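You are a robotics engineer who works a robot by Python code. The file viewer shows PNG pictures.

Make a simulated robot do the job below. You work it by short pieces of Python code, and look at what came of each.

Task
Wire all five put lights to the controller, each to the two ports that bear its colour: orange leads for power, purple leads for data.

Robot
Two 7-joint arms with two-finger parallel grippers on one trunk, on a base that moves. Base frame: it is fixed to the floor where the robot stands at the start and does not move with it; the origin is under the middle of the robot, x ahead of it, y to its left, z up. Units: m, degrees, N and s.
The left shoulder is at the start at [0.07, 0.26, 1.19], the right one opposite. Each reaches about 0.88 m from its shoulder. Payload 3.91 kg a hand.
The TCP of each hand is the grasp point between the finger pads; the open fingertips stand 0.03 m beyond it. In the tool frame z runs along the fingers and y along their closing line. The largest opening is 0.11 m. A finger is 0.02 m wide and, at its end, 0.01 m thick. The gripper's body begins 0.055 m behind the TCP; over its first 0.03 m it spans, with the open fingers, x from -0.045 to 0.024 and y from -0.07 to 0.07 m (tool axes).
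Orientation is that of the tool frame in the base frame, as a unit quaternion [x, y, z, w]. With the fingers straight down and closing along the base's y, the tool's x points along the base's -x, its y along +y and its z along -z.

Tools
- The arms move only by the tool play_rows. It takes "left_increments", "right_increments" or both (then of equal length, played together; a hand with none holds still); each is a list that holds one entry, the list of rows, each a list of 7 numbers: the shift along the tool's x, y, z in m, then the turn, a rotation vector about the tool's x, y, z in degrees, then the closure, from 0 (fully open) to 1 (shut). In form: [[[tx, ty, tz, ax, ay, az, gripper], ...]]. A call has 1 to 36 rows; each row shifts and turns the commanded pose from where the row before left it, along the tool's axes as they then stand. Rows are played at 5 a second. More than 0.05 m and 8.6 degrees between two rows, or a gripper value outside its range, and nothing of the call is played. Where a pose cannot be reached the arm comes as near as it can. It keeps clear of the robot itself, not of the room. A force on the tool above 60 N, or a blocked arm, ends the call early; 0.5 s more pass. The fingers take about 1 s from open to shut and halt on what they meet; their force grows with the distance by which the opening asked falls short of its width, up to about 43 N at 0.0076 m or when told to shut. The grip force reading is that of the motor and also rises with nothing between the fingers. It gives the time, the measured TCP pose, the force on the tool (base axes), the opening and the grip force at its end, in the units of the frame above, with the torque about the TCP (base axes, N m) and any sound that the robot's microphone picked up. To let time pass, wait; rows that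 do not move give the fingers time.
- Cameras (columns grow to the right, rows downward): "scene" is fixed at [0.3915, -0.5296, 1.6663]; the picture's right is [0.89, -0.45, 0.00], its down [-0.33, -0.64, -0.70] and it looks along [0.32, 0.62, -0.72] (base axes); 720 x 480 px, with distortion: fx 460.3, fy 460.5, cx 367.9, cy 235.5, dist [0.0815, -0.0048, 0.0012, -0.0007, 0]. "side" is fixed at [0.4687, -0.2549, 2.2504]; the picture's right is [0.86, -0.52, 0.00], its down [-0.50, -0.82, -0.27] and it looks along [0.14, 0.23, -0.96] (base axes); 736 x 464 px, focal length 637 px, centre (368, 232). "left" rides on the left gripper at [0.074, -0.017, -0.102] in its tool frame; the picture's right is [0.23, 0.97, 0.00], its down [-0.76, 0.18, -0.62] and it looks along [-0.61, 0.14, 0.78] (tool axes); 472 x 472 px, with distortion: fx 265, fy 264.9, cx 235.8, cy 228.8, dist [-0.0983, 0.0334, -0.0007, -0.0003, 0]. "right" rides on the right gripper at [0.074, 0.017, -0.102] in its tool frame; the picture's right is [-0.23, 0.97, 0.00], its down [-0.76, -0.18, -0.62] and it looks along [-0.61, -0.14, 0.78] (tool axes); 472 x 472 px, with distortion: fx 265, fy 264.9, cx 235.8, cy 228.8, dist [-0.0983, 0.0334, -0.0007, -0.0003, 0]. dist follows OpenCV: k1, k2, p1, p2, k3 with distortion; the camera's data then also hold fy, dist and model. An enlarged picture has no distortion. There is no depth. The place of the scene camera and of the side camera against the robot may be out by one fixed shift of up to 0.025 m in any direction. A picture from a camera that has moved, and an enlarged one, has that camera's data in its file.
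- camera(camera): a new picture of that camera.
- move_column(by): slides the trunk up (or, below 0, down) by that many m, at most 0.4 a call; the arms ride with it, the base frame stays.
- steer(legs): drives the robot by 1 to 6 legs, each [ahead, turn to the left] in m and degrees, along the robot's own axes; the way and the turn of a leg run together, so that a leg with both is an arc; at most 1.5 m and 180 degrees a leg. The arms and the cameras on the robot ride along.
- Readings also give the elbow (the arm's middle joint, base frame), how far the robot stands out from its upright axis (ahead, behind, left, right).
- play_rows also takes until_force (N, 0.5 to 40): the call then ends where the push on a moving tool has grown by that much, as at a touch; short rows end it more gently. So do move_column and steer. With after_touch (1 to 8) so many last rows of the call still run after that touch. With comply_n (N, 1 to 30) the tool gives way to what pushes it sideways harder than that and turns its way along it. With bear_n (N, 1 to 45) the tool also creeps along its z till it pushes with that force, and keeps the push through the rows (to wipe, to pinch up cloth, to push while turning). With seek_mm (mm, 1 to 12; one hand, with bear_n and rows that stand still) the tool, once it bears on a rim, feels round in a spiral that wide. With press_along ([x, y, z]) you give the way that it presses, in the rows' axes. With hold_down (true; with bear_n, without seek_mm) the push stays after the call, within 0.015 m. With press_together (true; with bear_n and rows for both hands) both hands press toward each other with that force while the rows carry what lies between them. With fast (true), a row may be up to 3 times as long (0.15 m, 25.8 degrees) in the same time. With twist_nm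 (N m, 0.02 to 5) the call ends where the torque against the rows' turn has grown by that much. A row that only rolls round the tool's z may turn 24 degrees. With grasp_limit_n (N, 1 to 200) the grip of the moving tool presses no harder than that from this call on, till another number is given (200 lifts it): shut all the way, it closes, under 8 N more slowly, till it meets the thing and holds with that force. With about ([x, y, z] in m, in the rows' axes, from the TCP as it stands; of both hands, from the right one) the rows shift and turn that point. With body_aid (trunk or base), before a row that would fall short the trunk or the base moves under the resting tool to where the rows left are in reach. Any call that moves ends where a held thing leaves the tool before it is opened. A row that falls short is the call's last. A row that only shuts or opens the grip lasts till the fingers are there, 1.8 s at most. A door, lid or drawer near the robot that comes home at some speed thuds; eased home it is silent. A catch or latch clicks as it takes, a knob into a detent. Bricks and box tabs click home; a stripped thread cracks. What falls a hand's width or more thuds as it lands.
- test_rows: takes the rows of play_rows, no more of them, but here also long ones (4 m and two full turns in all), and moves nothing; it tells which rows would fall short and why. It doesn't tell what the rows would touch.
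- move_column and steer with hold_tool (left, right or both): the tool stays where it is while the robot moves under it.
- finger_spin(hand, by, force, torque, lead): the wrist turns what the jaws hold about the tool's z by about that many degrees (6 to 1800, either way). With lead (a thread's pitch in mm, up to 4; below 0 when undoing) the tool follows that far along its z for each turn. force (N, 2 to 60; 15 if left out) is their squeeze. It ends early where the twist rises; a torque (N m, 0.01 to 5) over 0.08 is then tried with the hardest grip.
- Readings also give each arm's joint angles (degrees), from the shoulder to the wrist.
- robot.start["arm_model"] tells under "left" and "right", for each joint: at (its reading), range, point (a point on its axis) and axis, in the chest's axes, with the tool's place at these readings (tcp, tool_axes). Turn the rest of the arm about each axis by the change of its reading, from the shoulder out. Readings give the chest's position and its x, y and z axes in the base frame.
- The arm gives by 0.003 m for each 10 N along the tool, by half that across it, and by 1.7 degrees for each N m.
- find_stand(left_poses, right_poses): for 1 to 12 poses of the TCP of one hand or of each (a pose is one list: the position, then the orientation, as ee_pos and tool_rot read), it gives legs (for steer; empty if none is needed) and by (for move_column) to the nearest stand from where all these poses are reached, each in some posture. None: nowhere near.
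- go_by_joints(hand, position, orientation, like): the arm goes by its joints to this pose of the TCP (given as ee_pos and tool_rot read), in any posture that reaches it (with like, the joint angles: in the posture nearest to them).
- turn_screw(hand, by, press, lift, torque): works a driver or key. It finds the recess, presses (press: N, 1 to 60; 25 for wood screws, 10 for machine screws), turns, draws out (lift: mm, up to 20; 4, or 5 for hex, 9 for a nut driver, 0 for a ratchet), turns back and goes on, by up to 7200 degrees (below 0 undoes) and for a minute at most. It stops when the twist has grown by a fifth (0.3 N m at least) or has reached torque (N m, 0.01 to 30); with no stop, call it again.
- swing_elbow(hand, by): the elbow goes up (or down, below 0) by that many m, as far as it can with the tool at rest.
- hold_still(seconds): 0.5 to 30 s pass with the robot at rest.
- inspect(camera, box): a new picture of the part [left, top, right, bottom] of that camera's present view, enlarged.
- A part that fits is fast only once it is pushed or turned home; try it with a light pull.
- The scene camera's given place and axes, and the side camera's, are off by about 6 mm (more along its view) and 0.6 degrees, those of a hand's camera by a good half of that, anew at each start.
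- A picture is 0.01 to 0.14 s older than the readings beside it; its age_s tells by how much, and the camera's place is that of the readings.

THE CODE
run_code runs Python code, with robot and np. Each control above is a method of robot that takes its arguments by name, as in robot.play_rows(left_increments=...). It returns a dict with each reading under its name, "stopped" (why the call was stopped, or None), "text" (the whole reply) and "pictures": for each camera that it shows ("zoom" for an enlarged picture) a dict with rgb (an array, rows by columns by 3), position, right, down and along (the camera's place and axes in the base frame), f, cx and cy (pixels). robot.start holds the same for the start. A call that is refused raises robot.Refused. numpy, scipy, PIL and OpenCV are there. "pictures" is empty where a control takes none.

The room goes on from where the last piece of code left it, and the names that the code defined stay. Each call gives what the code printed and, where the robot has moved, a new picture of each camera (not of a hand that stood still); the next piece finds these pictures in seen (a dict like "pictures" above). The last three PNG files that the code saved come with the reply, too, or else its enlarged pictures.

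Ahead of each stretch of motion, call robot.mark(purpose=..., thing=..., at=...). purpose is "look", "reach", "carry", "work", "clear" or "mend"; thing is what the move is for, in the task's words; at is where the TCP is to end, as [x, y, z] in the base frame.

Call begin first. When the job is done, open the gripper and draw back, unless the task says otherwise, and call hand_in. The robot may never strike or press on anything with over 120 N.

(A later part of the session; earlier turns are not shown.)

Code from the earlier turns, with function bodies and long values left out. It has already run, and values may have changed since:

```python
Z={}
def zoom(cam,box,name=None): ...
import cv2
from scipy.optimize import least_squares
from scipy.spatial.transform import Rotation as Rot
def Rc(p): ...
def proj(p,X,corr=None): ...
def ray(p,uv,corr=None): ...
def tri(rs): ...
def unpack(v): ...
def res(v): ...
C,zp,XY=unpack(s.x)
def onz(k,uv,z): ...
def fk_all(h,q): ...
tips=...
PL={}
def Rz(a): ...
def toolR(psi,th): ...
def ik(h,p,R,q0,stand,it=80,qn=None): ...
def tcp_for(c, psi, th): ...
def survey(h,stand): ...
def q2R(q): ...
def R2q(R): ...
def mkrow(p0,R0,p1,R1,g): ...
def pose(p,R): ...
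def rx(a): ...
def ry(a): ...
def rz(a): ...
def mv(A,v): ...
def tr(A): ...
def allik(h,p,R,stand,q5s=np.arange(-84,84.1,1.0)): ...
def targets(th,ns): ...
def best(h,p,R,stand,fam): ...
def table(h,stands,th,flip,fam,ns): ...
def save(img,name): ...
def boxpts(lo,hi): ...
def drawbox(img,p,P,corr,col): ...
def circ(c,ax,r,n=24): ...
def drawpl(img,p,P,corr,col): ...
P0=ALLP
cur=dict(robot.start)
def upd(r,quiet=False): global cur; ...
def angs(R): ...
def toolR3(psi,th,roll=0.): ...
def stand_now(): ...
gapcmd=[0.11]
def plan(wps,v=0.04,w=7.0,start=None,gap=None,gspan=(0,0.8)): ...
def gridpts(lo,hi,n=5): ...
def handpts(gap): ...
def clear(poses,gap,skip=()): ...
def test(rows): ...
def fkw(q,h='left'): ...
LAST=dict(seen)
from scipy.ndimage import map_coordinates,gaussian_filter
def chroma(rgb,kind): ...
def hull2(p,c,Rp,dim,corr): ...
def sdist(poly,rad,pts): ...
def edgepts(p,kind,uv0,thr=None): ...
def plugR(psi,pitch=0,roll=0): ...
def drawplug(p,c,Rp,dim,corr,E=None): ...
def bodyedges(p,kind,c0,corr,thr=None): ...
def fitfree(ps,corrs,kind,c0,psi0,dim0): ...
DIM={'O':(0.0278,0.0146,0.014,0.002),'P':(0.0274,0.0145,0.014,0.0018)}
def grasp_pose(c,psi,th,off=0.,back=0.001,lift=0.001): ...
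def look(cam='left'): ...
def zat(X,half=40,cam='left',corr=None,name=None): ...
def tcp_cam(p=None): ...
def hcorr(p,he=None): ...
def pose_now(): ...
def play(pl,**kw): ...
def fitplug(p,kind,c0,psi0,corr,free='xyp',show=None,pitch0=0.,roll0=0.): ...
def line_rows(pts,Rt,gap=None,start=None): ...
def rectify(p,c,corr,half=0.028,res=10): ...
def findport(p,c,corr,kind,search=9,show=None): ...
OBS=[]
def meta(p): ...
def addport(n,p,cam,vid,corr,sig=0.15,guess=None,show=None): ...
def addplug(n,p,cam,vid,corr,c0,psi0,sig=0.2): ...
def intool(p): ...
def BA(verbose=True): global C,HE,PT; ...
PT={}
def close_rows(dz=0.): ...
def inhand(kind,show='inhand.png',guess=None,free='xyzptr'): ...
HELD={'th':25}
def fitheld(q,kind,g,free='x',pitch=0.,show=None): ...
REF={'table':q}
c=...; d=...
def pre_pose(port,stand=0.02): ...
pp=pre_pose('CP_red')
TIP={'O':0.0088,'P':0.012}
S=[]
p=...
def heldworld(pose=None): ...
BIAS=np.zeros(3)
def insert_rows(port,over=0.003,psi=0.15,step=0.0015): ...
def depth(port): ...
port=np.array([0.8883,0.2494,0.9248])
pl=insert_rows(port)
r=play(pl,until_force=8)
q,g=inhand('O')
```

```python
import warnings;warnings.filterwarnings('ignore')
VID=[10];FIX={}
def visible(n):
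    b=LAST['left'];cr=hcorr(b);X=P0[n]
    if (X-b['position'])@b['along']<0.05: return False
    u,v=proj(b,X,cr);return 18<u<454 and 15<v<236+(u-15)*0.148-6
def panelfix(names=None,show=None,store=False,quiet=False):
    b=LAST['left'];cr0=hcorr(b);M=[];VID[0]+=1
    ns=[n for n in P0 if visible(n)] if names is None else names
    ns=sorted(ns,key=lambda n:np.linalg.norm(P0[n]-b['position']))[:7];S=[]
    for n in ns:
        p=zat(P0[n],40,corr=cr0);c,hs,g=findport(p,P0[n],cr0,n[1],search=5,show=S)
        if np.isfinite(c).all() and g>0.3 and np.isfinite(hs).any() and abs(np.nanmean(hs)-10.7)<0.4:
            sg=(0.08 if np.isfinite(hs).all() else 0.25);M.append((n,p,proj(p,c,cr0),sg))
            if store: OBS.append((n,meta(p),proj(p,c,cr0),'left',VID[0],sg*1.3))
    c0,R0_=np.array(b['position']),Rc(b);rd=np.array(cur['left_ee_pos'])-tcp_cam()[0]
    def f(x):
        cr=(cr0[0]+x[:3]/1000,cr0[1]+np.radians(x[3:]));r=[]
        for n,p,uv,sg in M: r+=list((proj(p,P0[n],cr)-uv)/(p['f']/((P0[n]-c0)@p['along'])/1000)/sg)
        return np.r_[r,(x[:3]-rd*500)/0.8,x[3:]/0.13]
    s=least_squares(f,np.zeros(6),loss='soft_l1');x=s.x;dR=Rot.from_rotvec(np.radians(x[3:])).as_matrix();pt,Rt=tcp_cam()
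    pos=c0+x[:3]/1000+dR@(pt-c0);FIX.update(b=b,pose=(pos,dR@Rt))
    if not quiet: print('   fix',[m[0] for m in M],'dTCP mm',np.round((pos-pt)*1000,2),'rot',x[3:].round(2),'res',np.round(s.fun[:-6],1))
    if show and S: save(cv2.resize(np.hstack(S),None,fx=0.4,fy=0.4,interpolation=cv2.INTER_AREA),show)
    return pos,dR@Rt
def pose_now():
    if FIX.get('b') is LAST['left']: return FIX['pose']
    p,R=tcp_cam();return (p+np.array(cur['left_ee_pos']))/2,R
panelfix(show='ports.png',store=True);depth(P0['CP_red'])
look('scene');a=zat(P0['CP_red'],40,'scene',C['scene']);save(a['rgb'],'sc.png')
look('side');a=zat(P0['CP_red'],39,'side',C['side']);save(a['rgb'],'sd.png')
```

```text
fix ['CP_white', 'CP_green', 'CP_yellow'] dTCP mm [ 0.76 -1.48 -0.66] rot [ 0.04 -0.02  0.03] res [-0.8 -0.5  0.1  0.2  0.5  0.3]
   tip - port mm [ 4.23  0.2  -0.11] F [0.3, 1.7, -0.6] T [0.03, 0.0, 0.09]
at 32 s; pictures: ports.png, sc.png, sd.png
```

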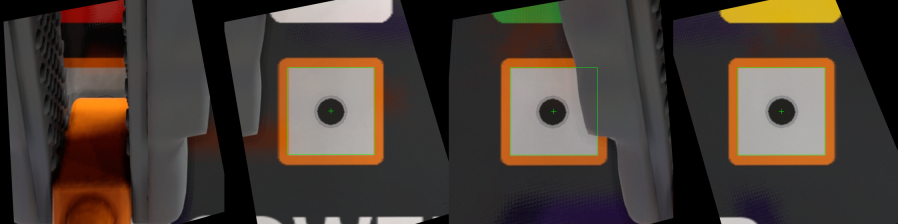

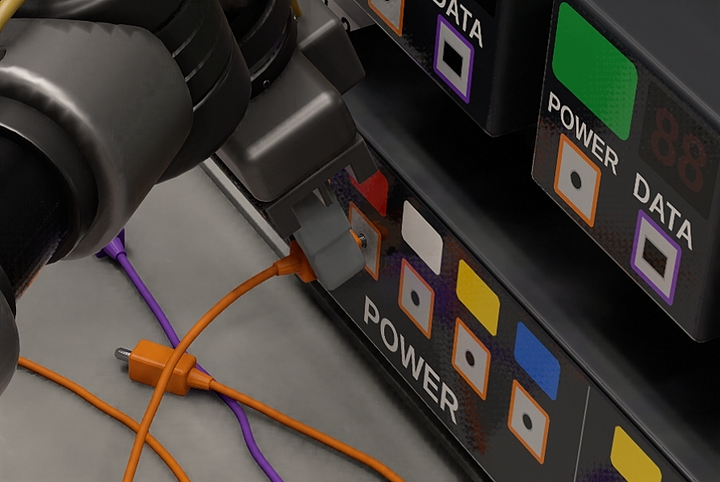

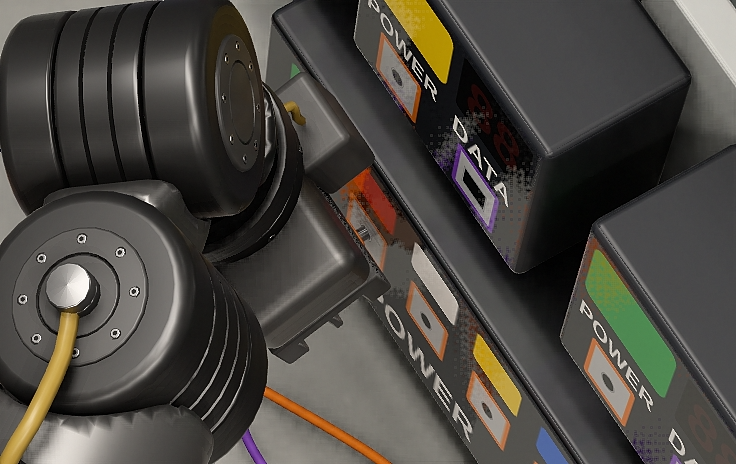

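```python
def push_rows(dist,step=0.001,psi=0.15,hold=0):
    p,R=pose_now();a=np.array([np.cos(np.radians(psi)),np.sin(np.radians(psi)),0]);n=int(np.ceil(abs(dist)/step));g=float(np.clip(1-gapcmd[0]/0.11,0,1))
    return [[float(x) for x in R.T@a*dist/n]+[0.,0.,0.,g]]*n+[[0.]*6+[g]]*hold,None,gapcmd[0]
r=play(push_rows(0.010),until_force=24);print(r['text'][-300:])
panelfix(store=True);depth(P0['CP_red'])
look('scene');a=zat(P0['CP_red'],40,'scene',C['scene']);save(a['rgb'],'sc.png')
q,g=inhand('O');print(fitheld(q,'O',HELD['c'],'x',show='inhand.png'))
```

```text
t 34.2 stop: None p [0.8634 0.2508 0.9494] psi,th,roll [-0.  24.7 -0.3] F [-13.0, 2.4, -0.1] gap 0.0139 42.9 q [15.1, 26.8, 96.6, 76.2, 18.3, -81.3, -57.3] chest [0.0815, -0.0482, 1.4142]
   | heard: snap
l's z of: [280.0, -340.0]
trunk travel left (down, up): [-0.924, 0.016]
robot x, y, heading: [0.081, -0.0488, -60.5]
stands out: [0.419, 0.284, 0.853, 0.416]
chest position: [0.0815, -0.0482, 1.4142]
chest axes: [[0.4928, -0.8701, 0.001], [0.8701, 0.4928, 0.0013], [-0.0017, 0.0002, 1.0]]
heard: snap
   fix ['CP_white', 'CP_green', 'CP_yellow'] dTCP mm [ 1.06  0.12 -0.21] rot [ 0.02 -0.01  0.07] res [-1.1 -0.6  0.2  0.2  0.6  0.4]
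   tip - port mm [ 9.14  0.2  -0.13] F [-13.0, 2.4, -0.1] T [0.06, 0.31, 0.08]
(array([ 0.0108,  0.    , -0.0248]), np.float64(0.0), array([0.07, 0.07]))
at 34 s; pictures: scene, left, side, sc.png, inhand.png
```

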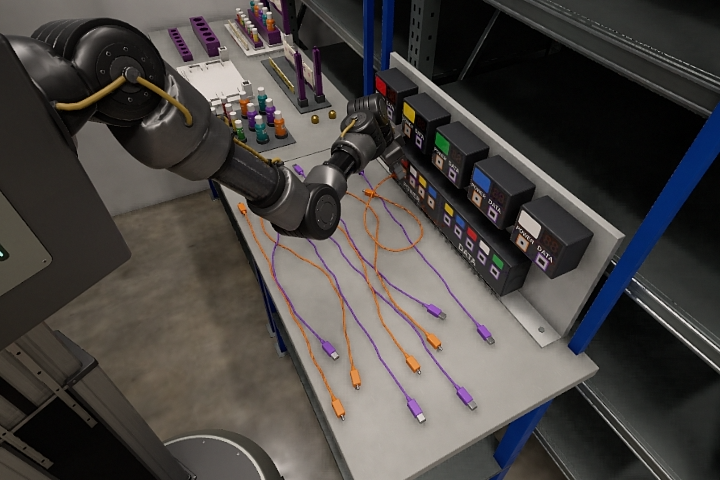

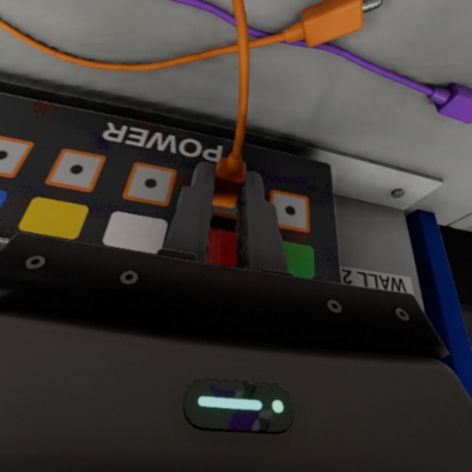

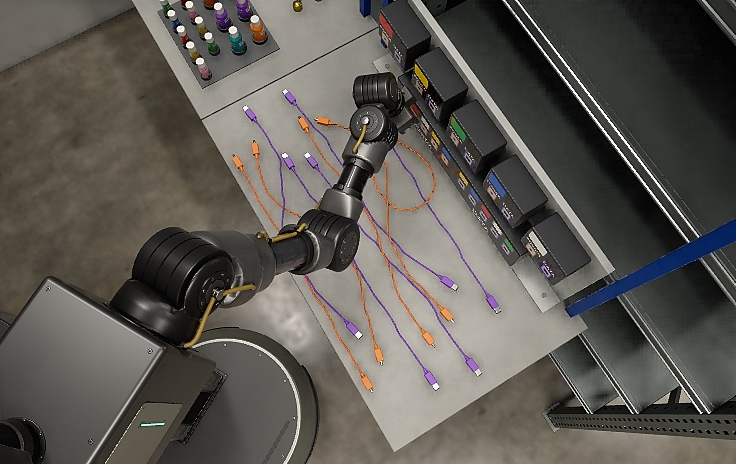

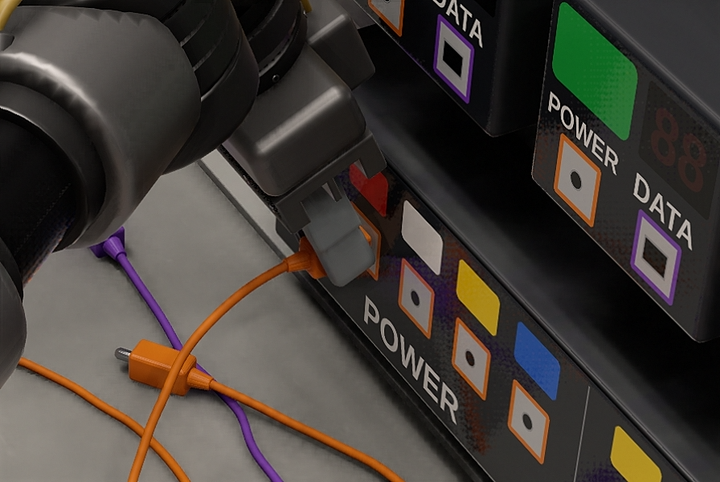

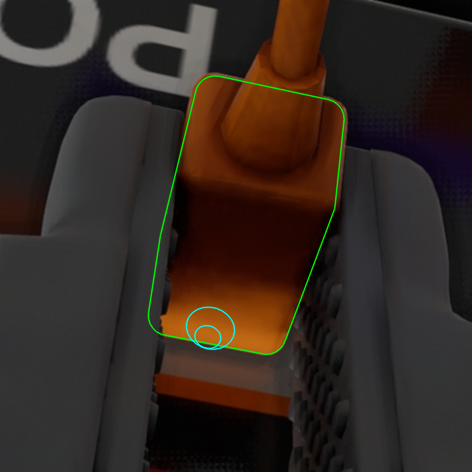

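```python
r=play(push_rows(-0.0065,step=0.0022,hold=2))
panelfix();depth(P0['CP_red'])
def ortho(cam,z=0.852,x=(0.45,0.92),y=(-0.36,0.53),res=1400,name=None):
    p=look(cam);cr=C[cam];xs=np.arange(x[1],x[0],-1/res);ys=np.arange(y[1],y[0],-1/res);A,B=np.meshgrid(xs,ys,indexing='ij');X=np.c_[A.ravel(),B.ravel(),np.full(A.size,z)]
    uv=proj(p,X,cr);out=np.zeros((A.size,3),np.uint8);H,W=p['rgb'].shape[:2];tw,th_=(240,160) if cam=='scene' else (230,145);done=np.zeros(A.size,bool)
    for u0 in np.arange(max(0,uv[:,0].min()-8),min(W,uv[:,0].max()),tw-24):
        for v0 in np.arange(max(0,uv[:,1].min()-8),min(H,uv[:,1].max()),th_-24):
            u1,v1=int(min(u0,W-tw)),int(min(v0,H-th_));m=(~done)&(uv[:,0]>u1+5)&(uv[:,0]<u1+tw-5)&(uv[:,1]>v1+5)&(uv[:,1]<v1+th_-5)
            if m.sum()<20: continue
            q=zoom(cam,[u1,v1,u1+tw,v1+th_]);w=proj(q,X[m],cr)-0.5;ok=(w[:,0]>0)&(w[:,1]>0)&(w[:,0]<W-1)&(w[:,1]<H-1);I=np.where(m)[0][ok]
            out[I]=np.stack([map_coordinates(q['rgb'][...,c],[w[ok,1],w[ok,0]],order=1) for c in range(3)],-1);done[I]=True
    img=out.reshape(*A.shape,3).copy()
    for xx in np.arange(0.5,0.91,0.1):
        v=int((x[1]-xx)*res);cv2.line(img,(0,v),(14,v),(0,255,255),1);cv2.putText(img,'%.1f'%xx,(16,v+4),0,0.45,(0,255,255),1)
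        for yy in np.arange(-0.3,0.51,0.1): cv2.drawMarker(img,(int((y[1]-yy)*res),v),(0,200,255),0,7)
    for yy in np.arange(-0.3,0.51,0.1):
        u=int((y[1]-yy)*res);cv2.putText(img,'%.1f'%yy,(u-14,img.shape[0]-6),0,0.45,(0,255,255),1)
    if name: save(img,name)
    return img
ortho('side',name='o_side.png');ortho('scene',name='o_scene.png')
cr=hcorr(LAST['left']);p=zoom('left',[270,0,400,130],'tmp')
```

```text
t 35.3 stop: None p [0.8636 0.2508 0.9491] psi,th,roll [-0.1 25.2 -0.2] F [-1.2, 0.7, 0.6] gap 0.0139 43.5 q [15.4, 26.4, 97.3, 77.1, 17.8, -81.3, -57.8] chest [0.0829, -0.0484, 1.4147]
   fix ['CP_white', 'CP_green', 'CP_yellow'] dTCP mm [0.25 0.11 0.06] rot [ 0.05 -0.01  0.04] res [-1.1 -0.6  0.2  0.2  0.5  0.3]
   tip - port mm [ 9.14  0.18 -0.11] F [-1.2, 0.7, 0.6] T [0.02, 0.05, 0.03]
at 35 s; pictures: scene, side, o_side.png, o_scene.png
```

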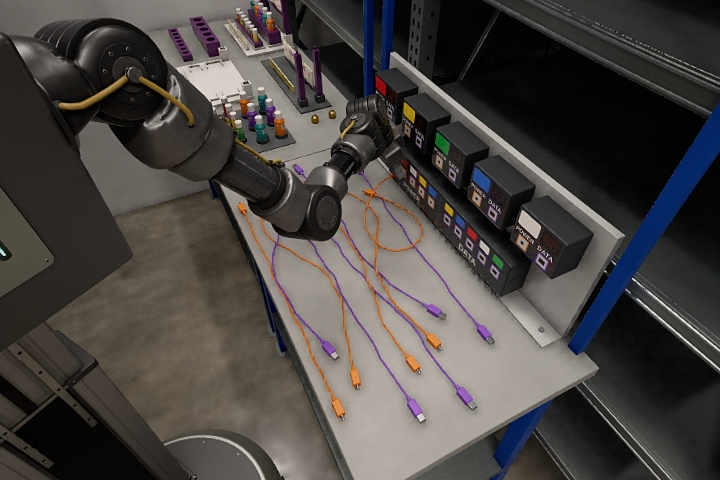

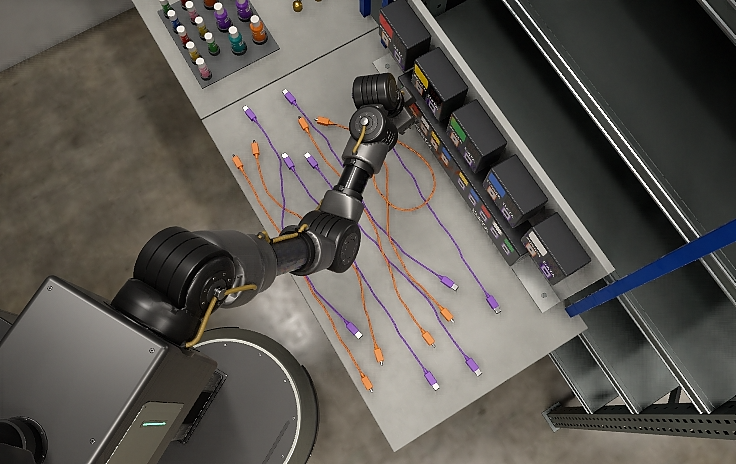

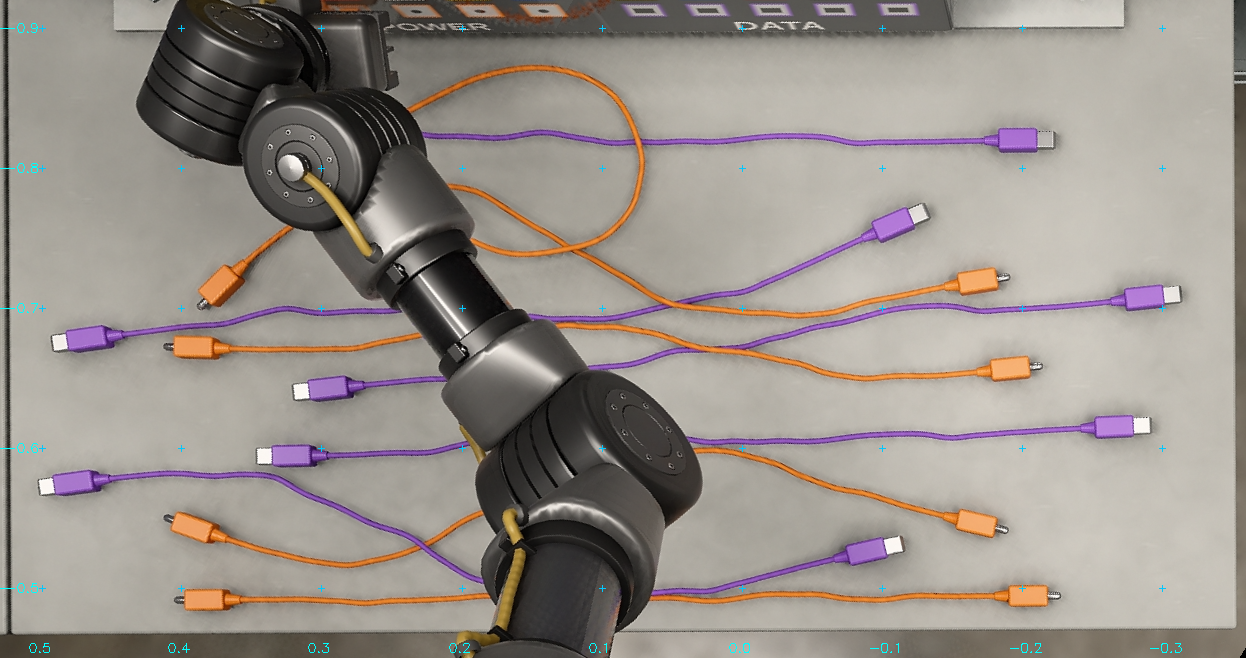

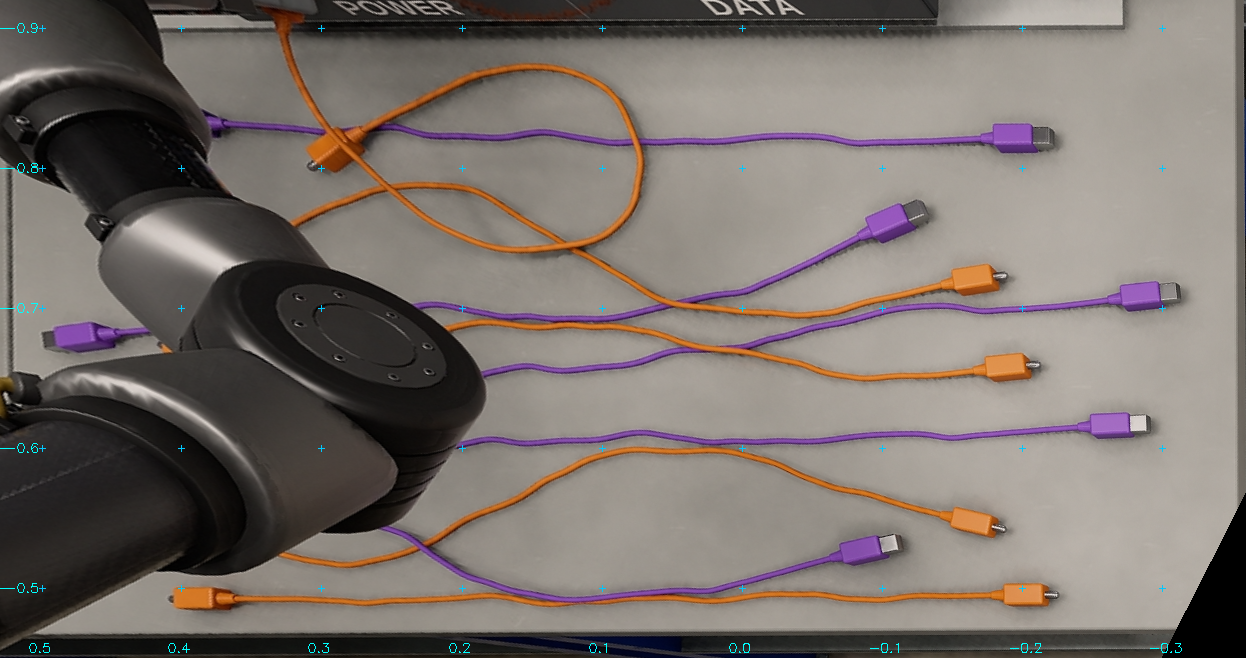

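```python
def locate(n,cams=('side','scene'),c0=None,psi0=None,half=39):
    out=[]
    for cam in cams:
        try:
            look(cam);c=PL[n][0] if c0 is None else np.array(c0);p=zat(c,half,cam,C[cam],name='loc'+cam)
            r=fitplug(p,n[0],np.r_[c[:2],0.857],PL[n][1] if psi0 is None else psi0,C[cam]);out.append(r);print('  ',n,cam,r[0],r[1][0].round(1),round(r[2],2))
        except Exception as e: print('  ',n,cam,e)
    return out
def release_rows(back=0.0,gap=0.030):
    p,R=pose_now();g=float(1-gap/0.11);rows=[]
    if back: rows+=[[float(x) for x in R.T@np.array([-back/2,0,0])]+[0.,0.,0.,1.0]]*2+[[0.]*6+[1.0]]
    rows+=[[0.]*6+[g]]*2
    return rows,(p-[back,0,0],R),gap
def leave(wps,gap,back=0.0,v=0.04,gspan=(0.35,0.9),dry=False,g0=0.030):
    """unload, open, draw back up and away, and flow on through the waypoints"""
    rows,(p,R),_=release_rows(back,g0);a=angs(R);keep=gapcmd[0];gapcmd[0]=g0
    pl=plan([(*(p+[-0.022,0,0.028]),a[0],a[1]),(*(p+[-0.06,0,0.05]),a[0],a[1])]+wps,v=v,start=(p,R),gap=gap,gspan=gspan);gapcmd[0]=keep
    return rows+pl[0],pl[1],pl[2]
locate('O4L')
pg,Rg=grasp_pose(*PL['O4L'],25,lift=0);pre=pg+[0,0,0.035]
pl=leave([(0.76,0.33,1.0,70,25),(pre[0],pre[1],0.96,130,25),(*pre,PL['O4L'][1],25)],0.028,back=0.0015)
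print(pre,len(pl[0]),clear(pl[1][1:],0.03),test(pl[0]))
```

```text
O4L side [0.7152 0.3701 0.857 ] 134.6 0.33
   O4L scene [0.8106 0.2853 0.857 ] 125.8 0.18
[0.725  0.36   0.9166] 28 [('fing-table', 0.035), ('cam-ctrl', 0.0415), ('fing-ctrl', 0.0467), ('wrist-lights', 0.0507)] every row is in reach
at 35 s; pictures: scene, side, 148_zoom.png, 150_zoom.png
```

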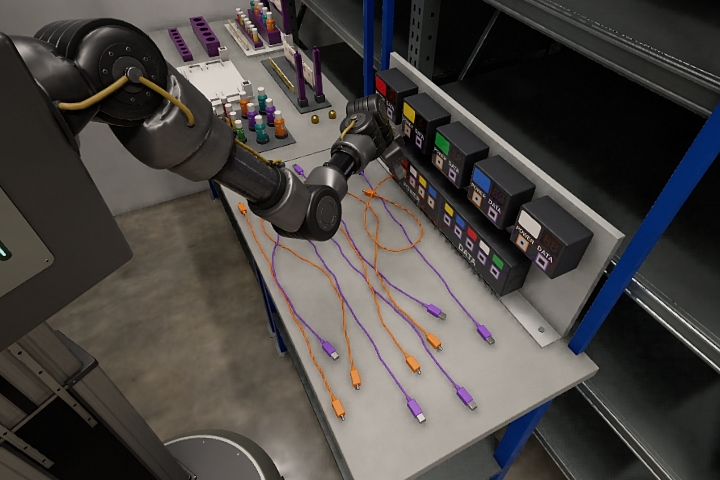

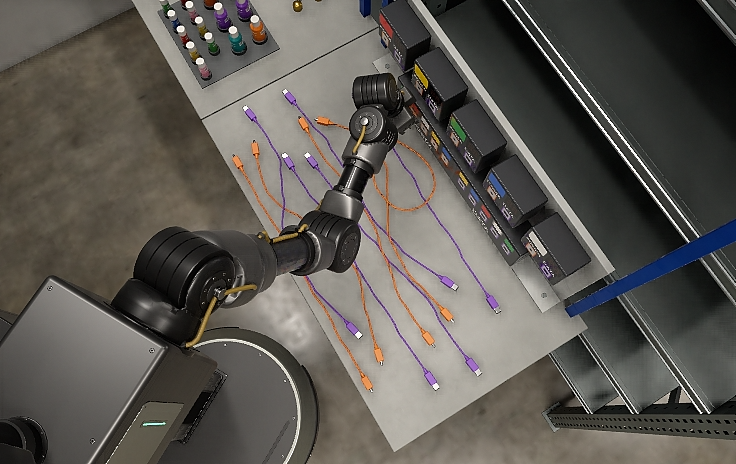

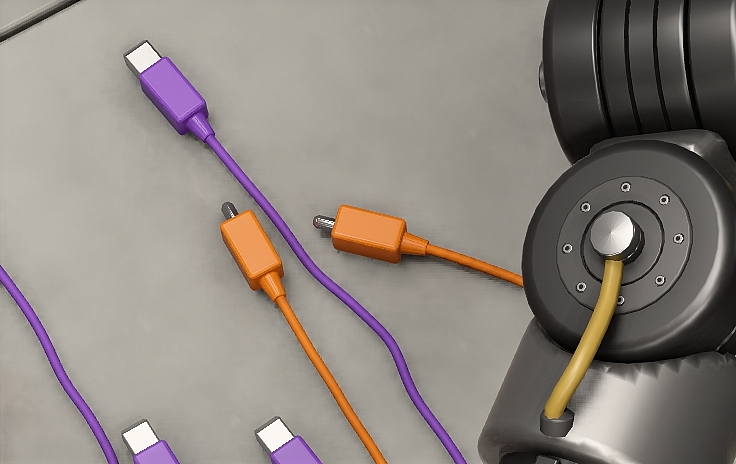

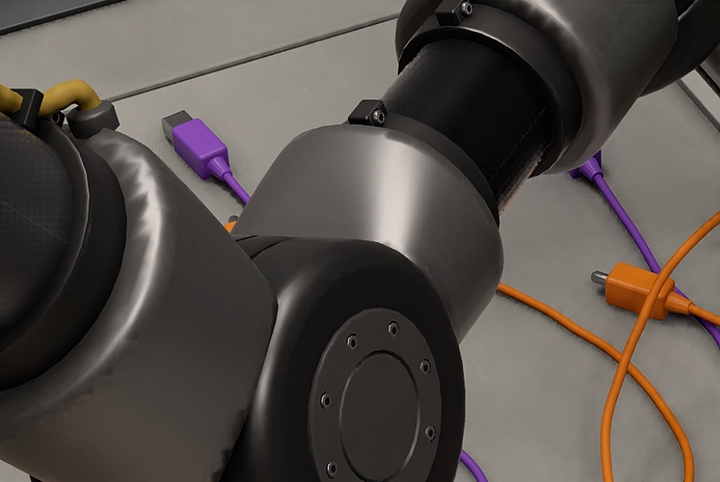

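```python
def release(what,back=0.0,g0=0.030,to=(-0.045,0,0.042)):
    rows,(p,R),_=release_rows(back,g0);a=angs(R);gapcmd[0]=g0
    pl=plan([(*(p+np.array(to)*[0.35,0.3,0.55]),a[0],a[1]),(*(p+to),a[0],a[1])],start=(p,R),v=0.03)
    robot.mark(purpose='clear',thing=what,at=[float(x) for x in p+to]);return play((rows+pl[0],pl[1],g0))
def seatcheck(port,show=None):
    cr=hcorr(LAST['left']);p=zat(P0[port]-[0.012,0,0],45,corr=cr);
    if show: save(p['rgb'][::-1,::-1],show)
def go(wps,purpose,thing,gap=None,v=0.04,at=None,gspan=(0,0.8),**kw):
    pl=plan(wps,v=v,gap=gap,gspan=gspan);t=test(pl[0]);cl=clear(pl[1],max(gapcmd[0],pl[2],0.014))
    if 'every row' not in t or cl[0][1]<0.003: raise RuntimeError((t,cl))
    robot.mark(purpose=purpose,thing=thing,at=[float(x) for x in (pl[1][-1][0] if at is None else at)]);print('   clear',cl[:2]);return play(pl,**kw)
def sight(n,c0=None,psi0=None,show='fit.png',half=48):
    b=LAST['left'];cr=hcorr(b);d=pose_now()[0]-tcp_cam()[0];cr=(cr[0]+d,cr[1]);c=PL[n][0] if c0 is None else np.array(c0);ps=PL[n][1] if psi0 is None else psi0
    p=zat(c,half,corr=cr,name='sight');r=fitplug(p,n[0],np.r_[c[:2],0.857],ps,cr,show=show);r2=fitplug(p,n[0],r[0],r[1][0],cr,'xyzp')
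    print('   sight',n,r[0],r[1][0].round(1),round(r[2],2),'| free z',r2[0],r2[1][0].round(1),round(r2[2],2));return r,r2
release('orange lead plug in controller POWER red',back=0.0015);seatcheck('CP_red','seat.png')
go([(0.76,0.33,1.0,70,25),(pre[0],pre[1],0.96,130,25),(*pre,PL['O4L'][1],25)],'reach','second orange lead, left plug',gap=0.027,at=pg)
s1,s2=sight('O4L')
```

```text
t 37.7 stop: None p [0.8166 0.2502 0.9908] psi,th,roll [-0.2 25.2  0.1] F [-0.7, 0.6, 0.5] gap 0.0295 0.0 q [11.8, 21.6, 95.6, 93.0, 19.6, -93.1, -56.9] chest [0.083, -0.0483, 1.4147]
   target err mm [-0.6 -0.5 -0.4] read-cam [-0.3 -0.3  0.3]
   clear [('fing-table', 0.035), ('cam-ctrl', 0.0415)]
t 42.4 stop: None p [0.7257 0.3579 0.9165] psi,th,roll [134.5  25.3  -0. ] F [-0.4, -0.1, -0.7] gap 0.0279 0.1 q [-12.6, 37.0, 60.5, 49.8, 66.9, -99.7, 59.7] chest [0.0831, -0.0484, 1.4147]
   target err mm [ 0.7 -2.1 -0.1] read-cam [ 0.8 -0.5  0.3]
   sight O4L [0.7153 0.3693 0.857 ] 134.3 0.09 | free z [0.7168 0.368  0.8587] 135.0 0.11
at 42 s; pictures: scene, left, side, seat.png, fit.png
```

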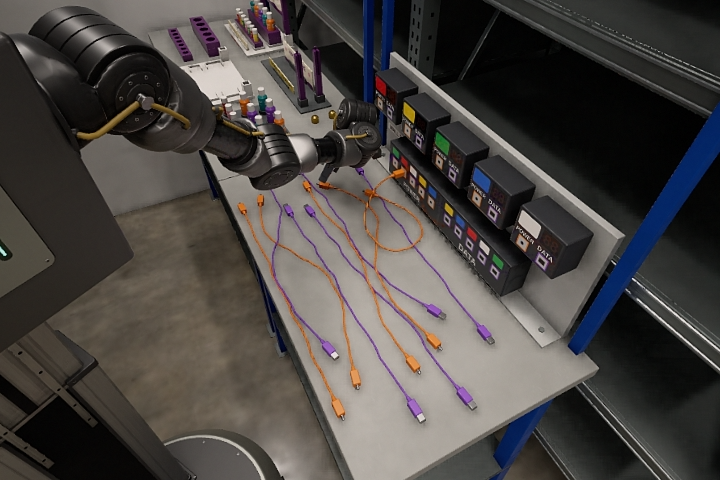

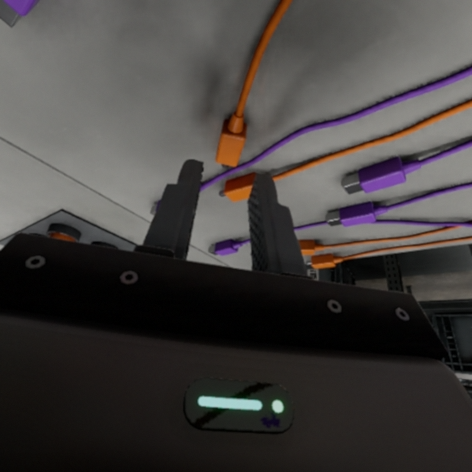

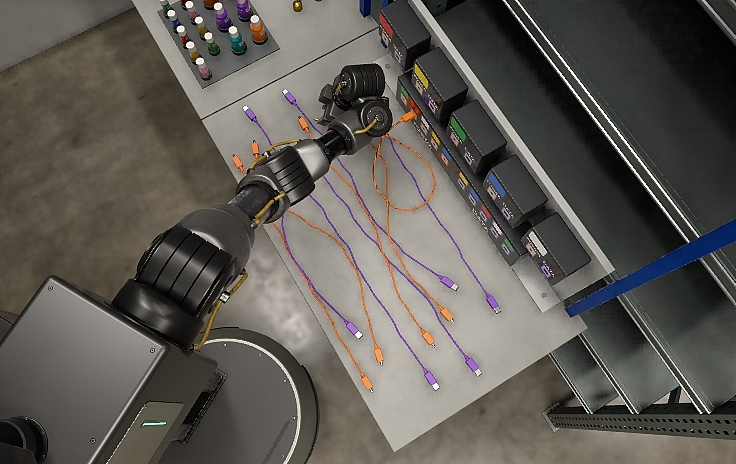

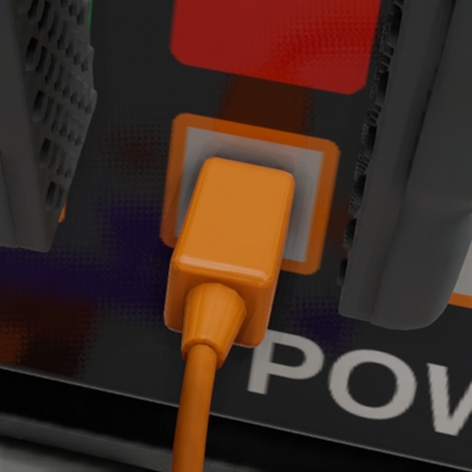

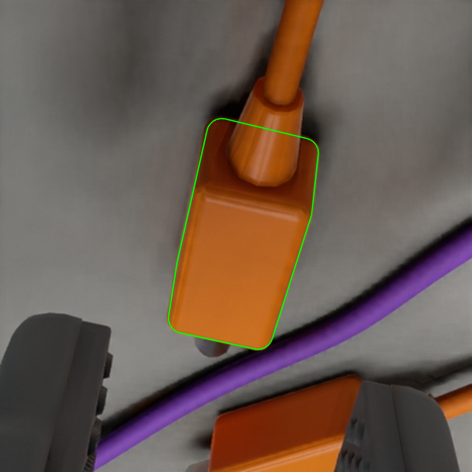

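```python
def descend(c,psi,th,off=0.,back=0.001,shallow=None):
    pg,Rg=grasp_pose(c,psi,th,off=off,back=back,lift=0 if shallow is None else shallow);p,_=pose_now();h=p[2]-pg[2]
    zs=list(np.linspace(h,0.005,max(3,int(np.ceil((h-0.005)/0.005)))+1)[1:])+([0.003,0.0015,0.0003,-0.0007,-0.0017,-0.0027,-0.0037] if shallow is None else [0.002,0.])
    pts=[np.r_[pg[:2]+(p[:2]-pg[:2])*max(0,1-(i+1)/2),pg[2]+z] for i,z in enumerate(zs)]
    rows,poses,g=line_rows(pts[:4],Rg);r2,p2,_=line_rows(pts[4:],Rg,start=poses[-1])
    r=play((rows+r2,poses+p2,g),until_force=4);dz=pose_now()[0][2]-pg[2];print('   height over plan mm',round(dz*1000,1));return dz
def grip(kind,th,lift=0.0005,zc=None):
    r=play(close_rows(lift));t=np.radians(th)
    zc=-(0.03*np.cos(t)+0.01*np.sin(t)+lift-0.007) if zc is None else zc
    HELD.update(kind=kind,th=th,pitch=0.,c=np.array([0.03*np.sin(t)+0.001,0,zc]))
    q,g=inhand(kind,guess=HELD['c']);c,pt,e=fitheld(q,kind,HELD['c'],'x',show='inhand.png');HELD['c']=c;REF['table']=q;print('   in hand',c,e,'gap',r['left_finger_gap'])
dz=descend(s1[0],s1[1][0],25)
if abs(dz)<0.002: grip('O',25)
```

```text
t 45.6 stop: stopped in row 13 (left hand): the force on the tool changed by as much as was asked; the commanded pose now lies on the row's line, as far along as the tool got p [0.7235 0.3613 0.8801] psi,th,roll [134.6  25.3  -0. ] F [0.3, 0.5, 0.8] gap 0.0277 0.0 q [-6.7, 36.3, 68.5, 42.8, 58.6, -87.1, 62.8] chest [0.083, -0.0485, 1.4147]
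   target err mm [-1.3  1.8  2.2] read-cam [ 0.2  0.1 -0.1]
   height over plan mm -1.5
t 46.7 stop: None p [0.7225 0.3622 0.8815] psi,th,roll [134.6  25.2  -0. ] F [-0.5, 0.4, 3.0] gap 0.0137 43.6 q [-6.8, 36.1, 68.7, 43.1, 58.7, -87.2, 62.6] chest [0.0829, -0.0484, 1.4147]
   in hand [ 0.0111  0.     -0.0249] [0.31 0.09] gap 0.0137
at 47 s; pictures: scene, left, side, inhand.png
```

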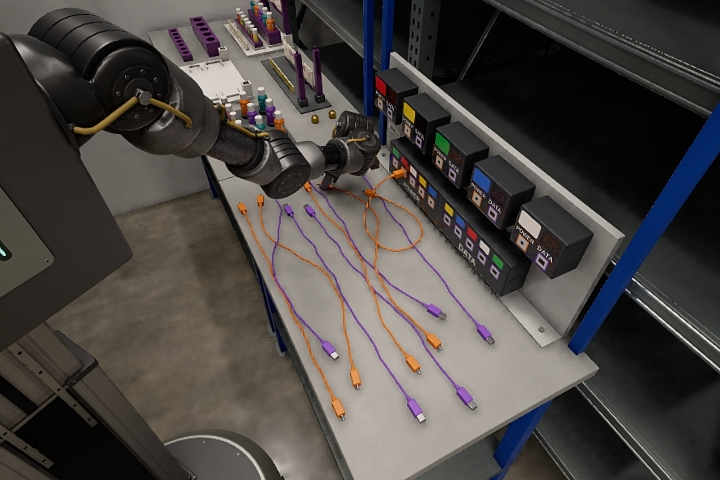

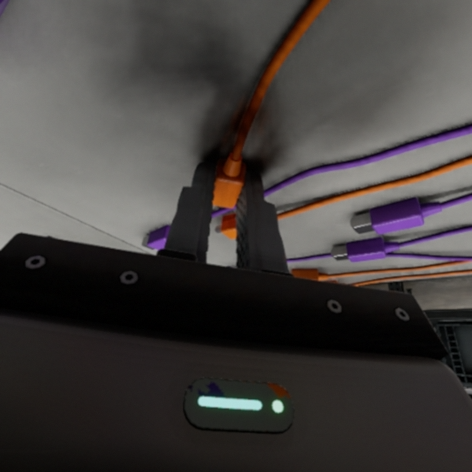

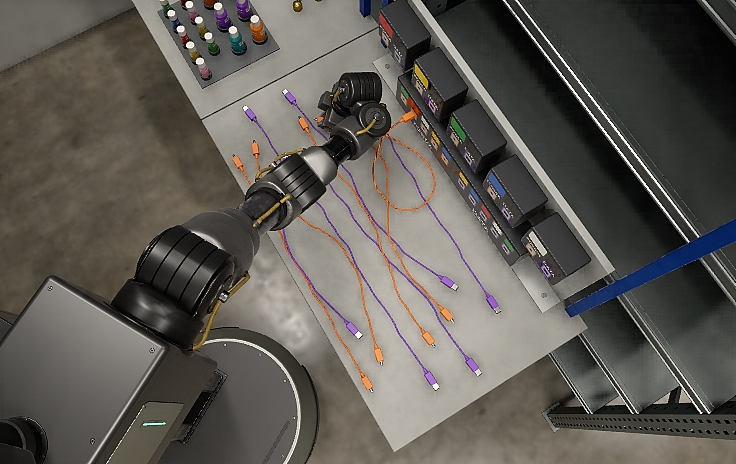

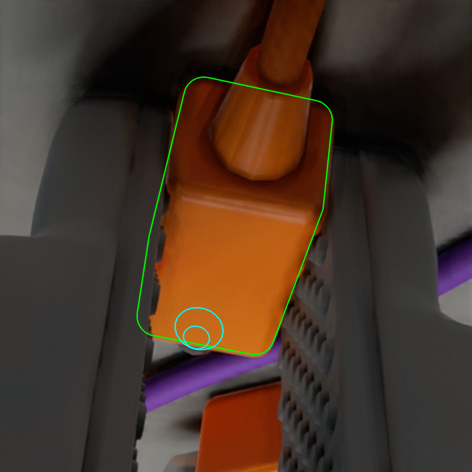

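```python
def carry(wps,port,thing,v=0.035,stand=0.02):
    pp=pre_pose(port,stand);th=HELD['th'];W=[tuple(w)+((th,) if len(w)==4 else ()) for w in wps]+[(pp[0]-0.035,pp[1],pp[2]+0.004,0,th),(*pp,0.15,th)]
    pl=plan(W,v=v);t=test(pl[0]);cl=clear(pl[1][2:],0.014);print('   rows',len(pl[0]),cl[:3])
    if 'every row' not in t or cl[0][1]<0.003: raise RuntimeError((t,cl))
    robot.mark(purpose='carry',thing=thing,at=[float(x) for x in pp]);r=play(pl);aim(port);return r
def aim(port):
    q,g=inhand(HELD['kind'],guess=HELD['c']);c,pt,e=fitheld(q,HELD['kind'],HELD['c'],'x',show='inhand.png');print('   in hand now',c,e,'before',HELD['c'])
    panelfix(store=True);depth(P0[port])
p,_=pose_now()
carry([(p[0]-0.008,p[1]+0.008,0.915,130),(0.68,0.40,0.92,112),(0.675,0.385,0.96,85),(0.72,0.25,0.98,20)],'CP_white','second orange lead plug to controller POWER white')
```

```text
rows 22 [('fing-ctrl', 0.0311), ('fing-table', 0.0372), ('box-lights', 0.0385)]
t 51.5 stop: None p [0.834  0.207  0.9519] psi,th,roll [-0.  25.3 -0.4] F [-0.1, 0.7, -0.3] gap 0.0137 43.2 q [14.9, 18.2, 93.8, 88.7, 13.5, -85.1, -49.7] chest [0.0832, -0.0484, 1.4147]
   target err mm [-0.7 -0.1  2.4] read-cam [-0.9 -0.8 -0.2]
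   in hand now [ 0.0115  0.     -0.0249] [-0.03 -1.27] before [ 0.0111  0.     -0.0249]
   fix ['CP_yellow', 'CP_blue', 'CP_green'] dTCP mm [-0.65  0.36 -0.87] rot [-0.02  0.03  0.03] res [ 0.4  0.1 -0.2 -0.  -0.1 -0.1]
   tip - port mm [-20.25   0.83   1.9 ] F [-0.1, 0.7, -0.3] T [0.01, 0.02, -0.02]
at 52 s; pictures: scene, left, side, inhand.png
```

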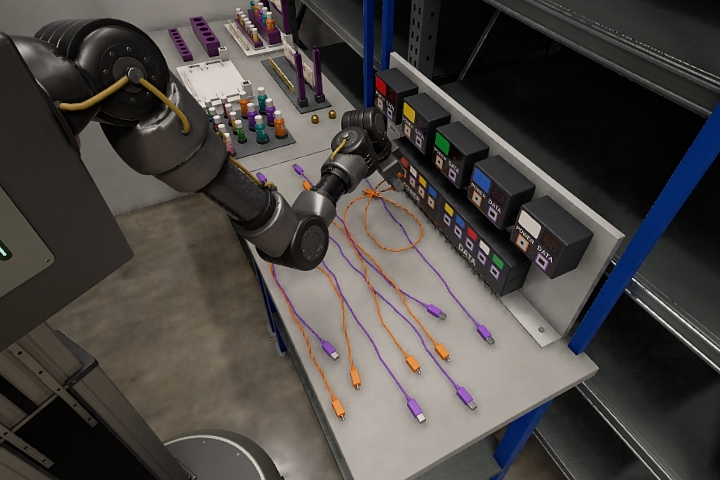

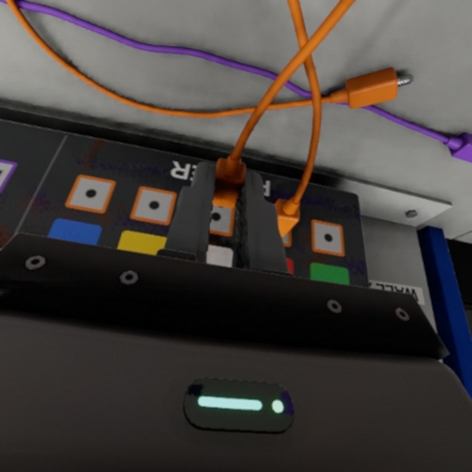

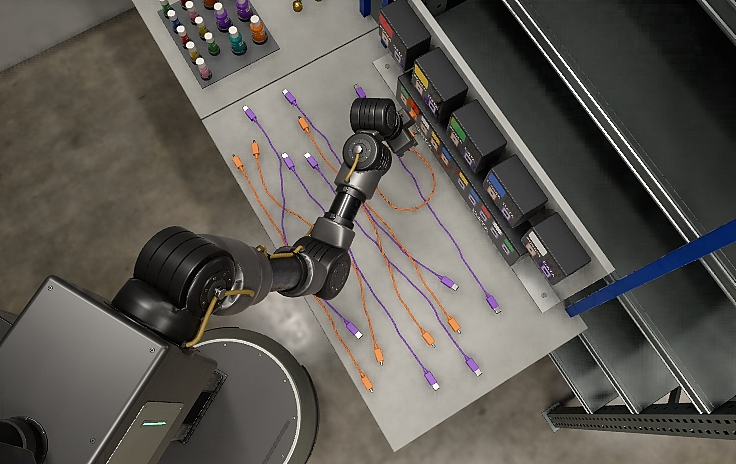

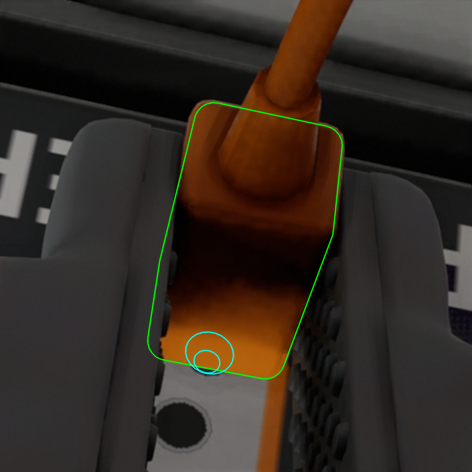

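```python
INS=[]
def insert(port,thing,over=0.0065,uf=20):
    pl=insert_rows(P0[port],over=over,step=0.002);robot.mark(purpose='work',thing=thing,at=[float(x) for x in pl[1][-1][0]-[over,0,0]])
    r=play(pl,until_force=uf);panelfix(quiet=True);depth(P0[port]);tip,_=heldworld();INS.append((port,tip-P0[port],r['left_force'],'snap' in r['text']))
    q,g=inhand(HELD['kind'],guess=HELD['c']);print('   in hand now',fitheld(q,HELD['kind'],HELD['c'],'x',show='inhand.png'),'before',HELD['c']);return r
r=insert('CP_white','second orange lead plug into controller POWER white')
```

```text
t 54.5 stop: None p [0.8628 0.2071 0.9501] psi,th,roll [ 0.1 24.6  0.1] F [-11.9, 1.6, 0.2] gap 0.0137 42.8 q [14.5, 22.0, 90.1, 81.5, 14.6, -82.2, -46.9] chest [0.0816, -0.0471, 1.4139]
   | heard: snap
   target err mm [-5.9  0.   0.6] read-cam [-0.6  0.2  0.5]
   tip - port mm [ 8.49  0.35 -0.03] F [-11.9, 1.6, 0.2] T [0.04, 0.26, 0.03]
   in hand now (array([ 0.0115,  0.    , -0.0249]), np.float64(0.0), array([0.03, 0.01])) before [ 0.0111  0.     -0.0249]
at 55 s; pictures: scene, left, side, inhand.png
```

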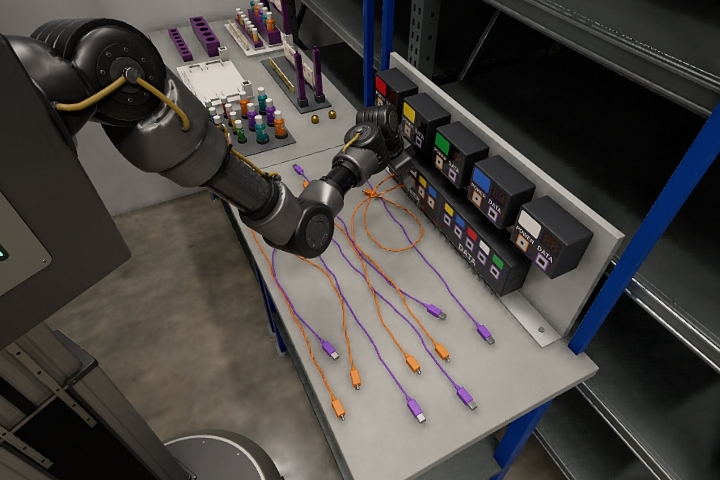

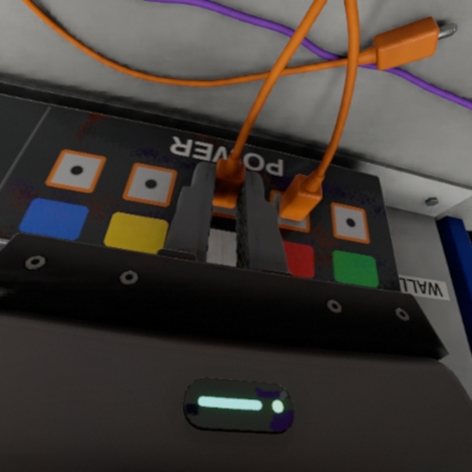

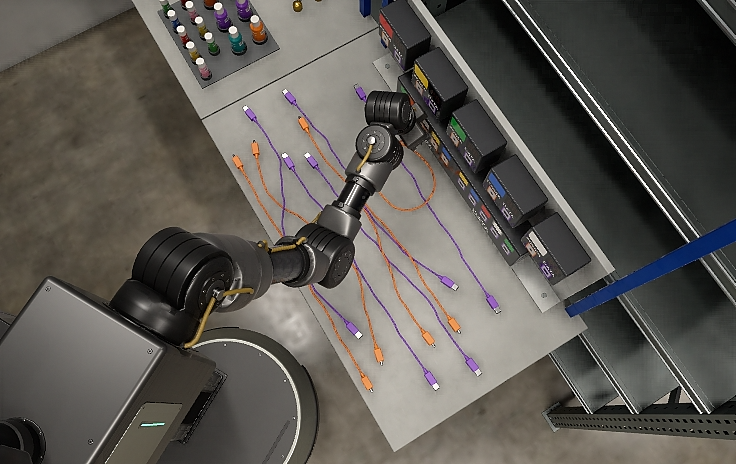

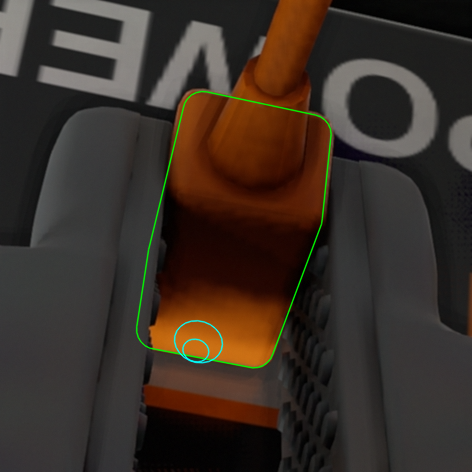

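```python
release('second orange lead plug in controller POWER white',back=0.0075,to=(-0.055,0.005,0.045));seatcheck('CP_white','seat.png')
s1,s2=sight('O5L',[0.811,0.286],122,half=70)
ortho('scene',name='o_scene.png');
```

```text
t 57.2 stop: None p [0.8059 0.2085 0.9943] psi,th,roll [ 0.1 25.   0.3] F [-0.3, -0.2, -0.3] gap 0.0297 0.1 q [11.4, 16.4, 90.9, 99.6, 15.2, -94.6, -47.3] chest [0.0835, -0.0483, 1.4145]
   target err mm [ 5.1 -3.8 -0.4] read-cam [-0.3 -0.5  0.2]
Traceback (most recent call last):
  File "code48", line 3, in <module>
    s1,s2=sight('O5L',[0.811,0.286],122,half=70)
          ~~~~~^^^^^^^^^^^^^^^^^^^^^^^^^^^^^^^^^
  File "code44", line 15, in sight
    p=zat(c,half,corr=cr,name='sight');r=fitplug(p,n[0],np.r_[c[:2],0.857],ps,cr,show=show);r2=fitplug(p,n[0],r[0],r[1][0],cr,'xyzp')
  File "code27", line 9, in zat
    base=LAST[cam];uv=proj(base,X,corr);H,W=base['rgb'].shape[:2];hx=half*W/H
                      ~~~~^^^^^^^^^^^^^
  File "code6", line 36, in proj
    q=(np.atleast_2d(X)-c)@R
       ~~~~~~~~~~~~~~~~^~
ValueError: operands could not be broadcast together with shapes (1,2) (3,)
at 57 s; pictures: scene, left, side, seat.png
```

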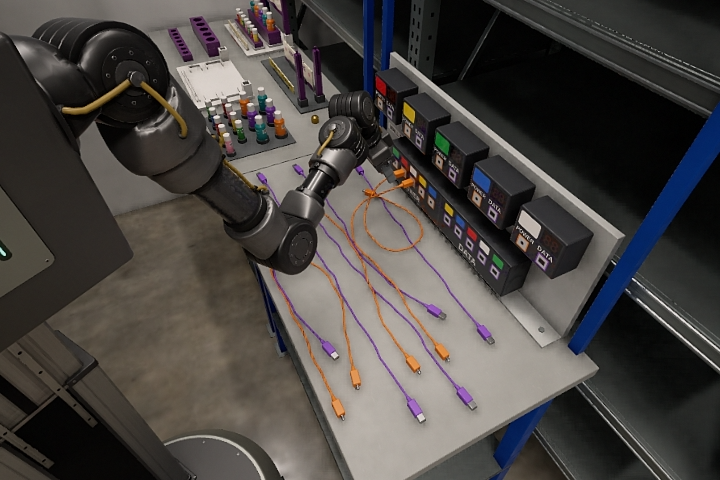

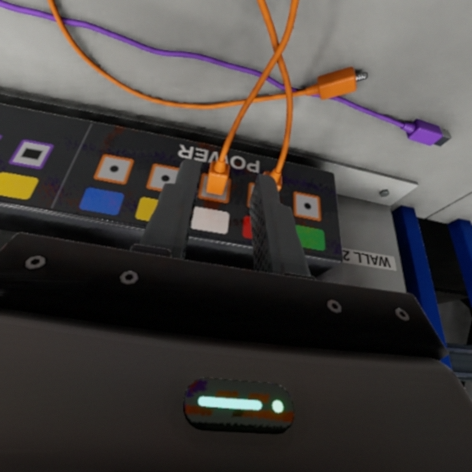

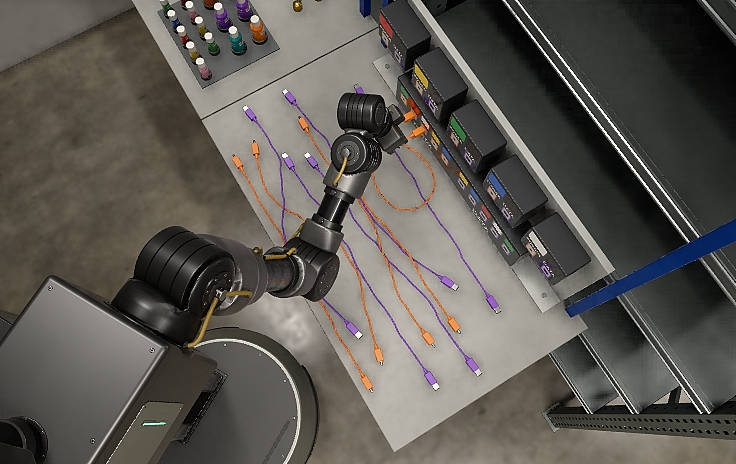

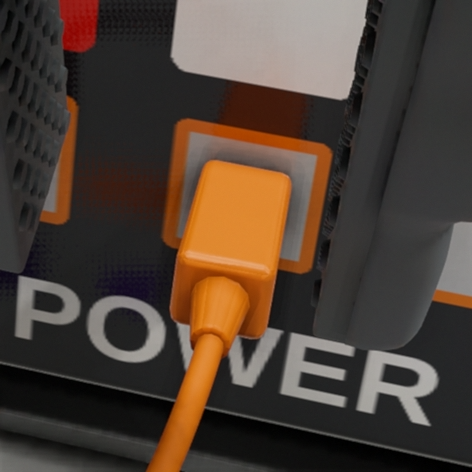

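```python
s1,s2=sight('O5L',[0.811,0.286,0.857],122,half=55)
b=LAST['left'];print(fitplug(Z['sight'],'O',s1[0],s1[1][0],hcorr(b),'xyzptr'))
look('scene');p=zat(np.array([0.79,0.25,0.88]),55,'scene',C['scene']);save(p['rgb'],'sc.png')
ortho('scene',name='o_scene.png');
```

```text
sight O5L [0.8088 0.2842 0.857 ] 126.4 0.15 | free z [0.8071 0.2827 0.8603] 126.0 0.06
(array([0.8076, 0.2834, 0.8598]), array([125.9468,  -0.1579,   1.5097]), 0.0539454172019966)
at 57 s; pictures: fit.png, sc.png, o_scene.png
```

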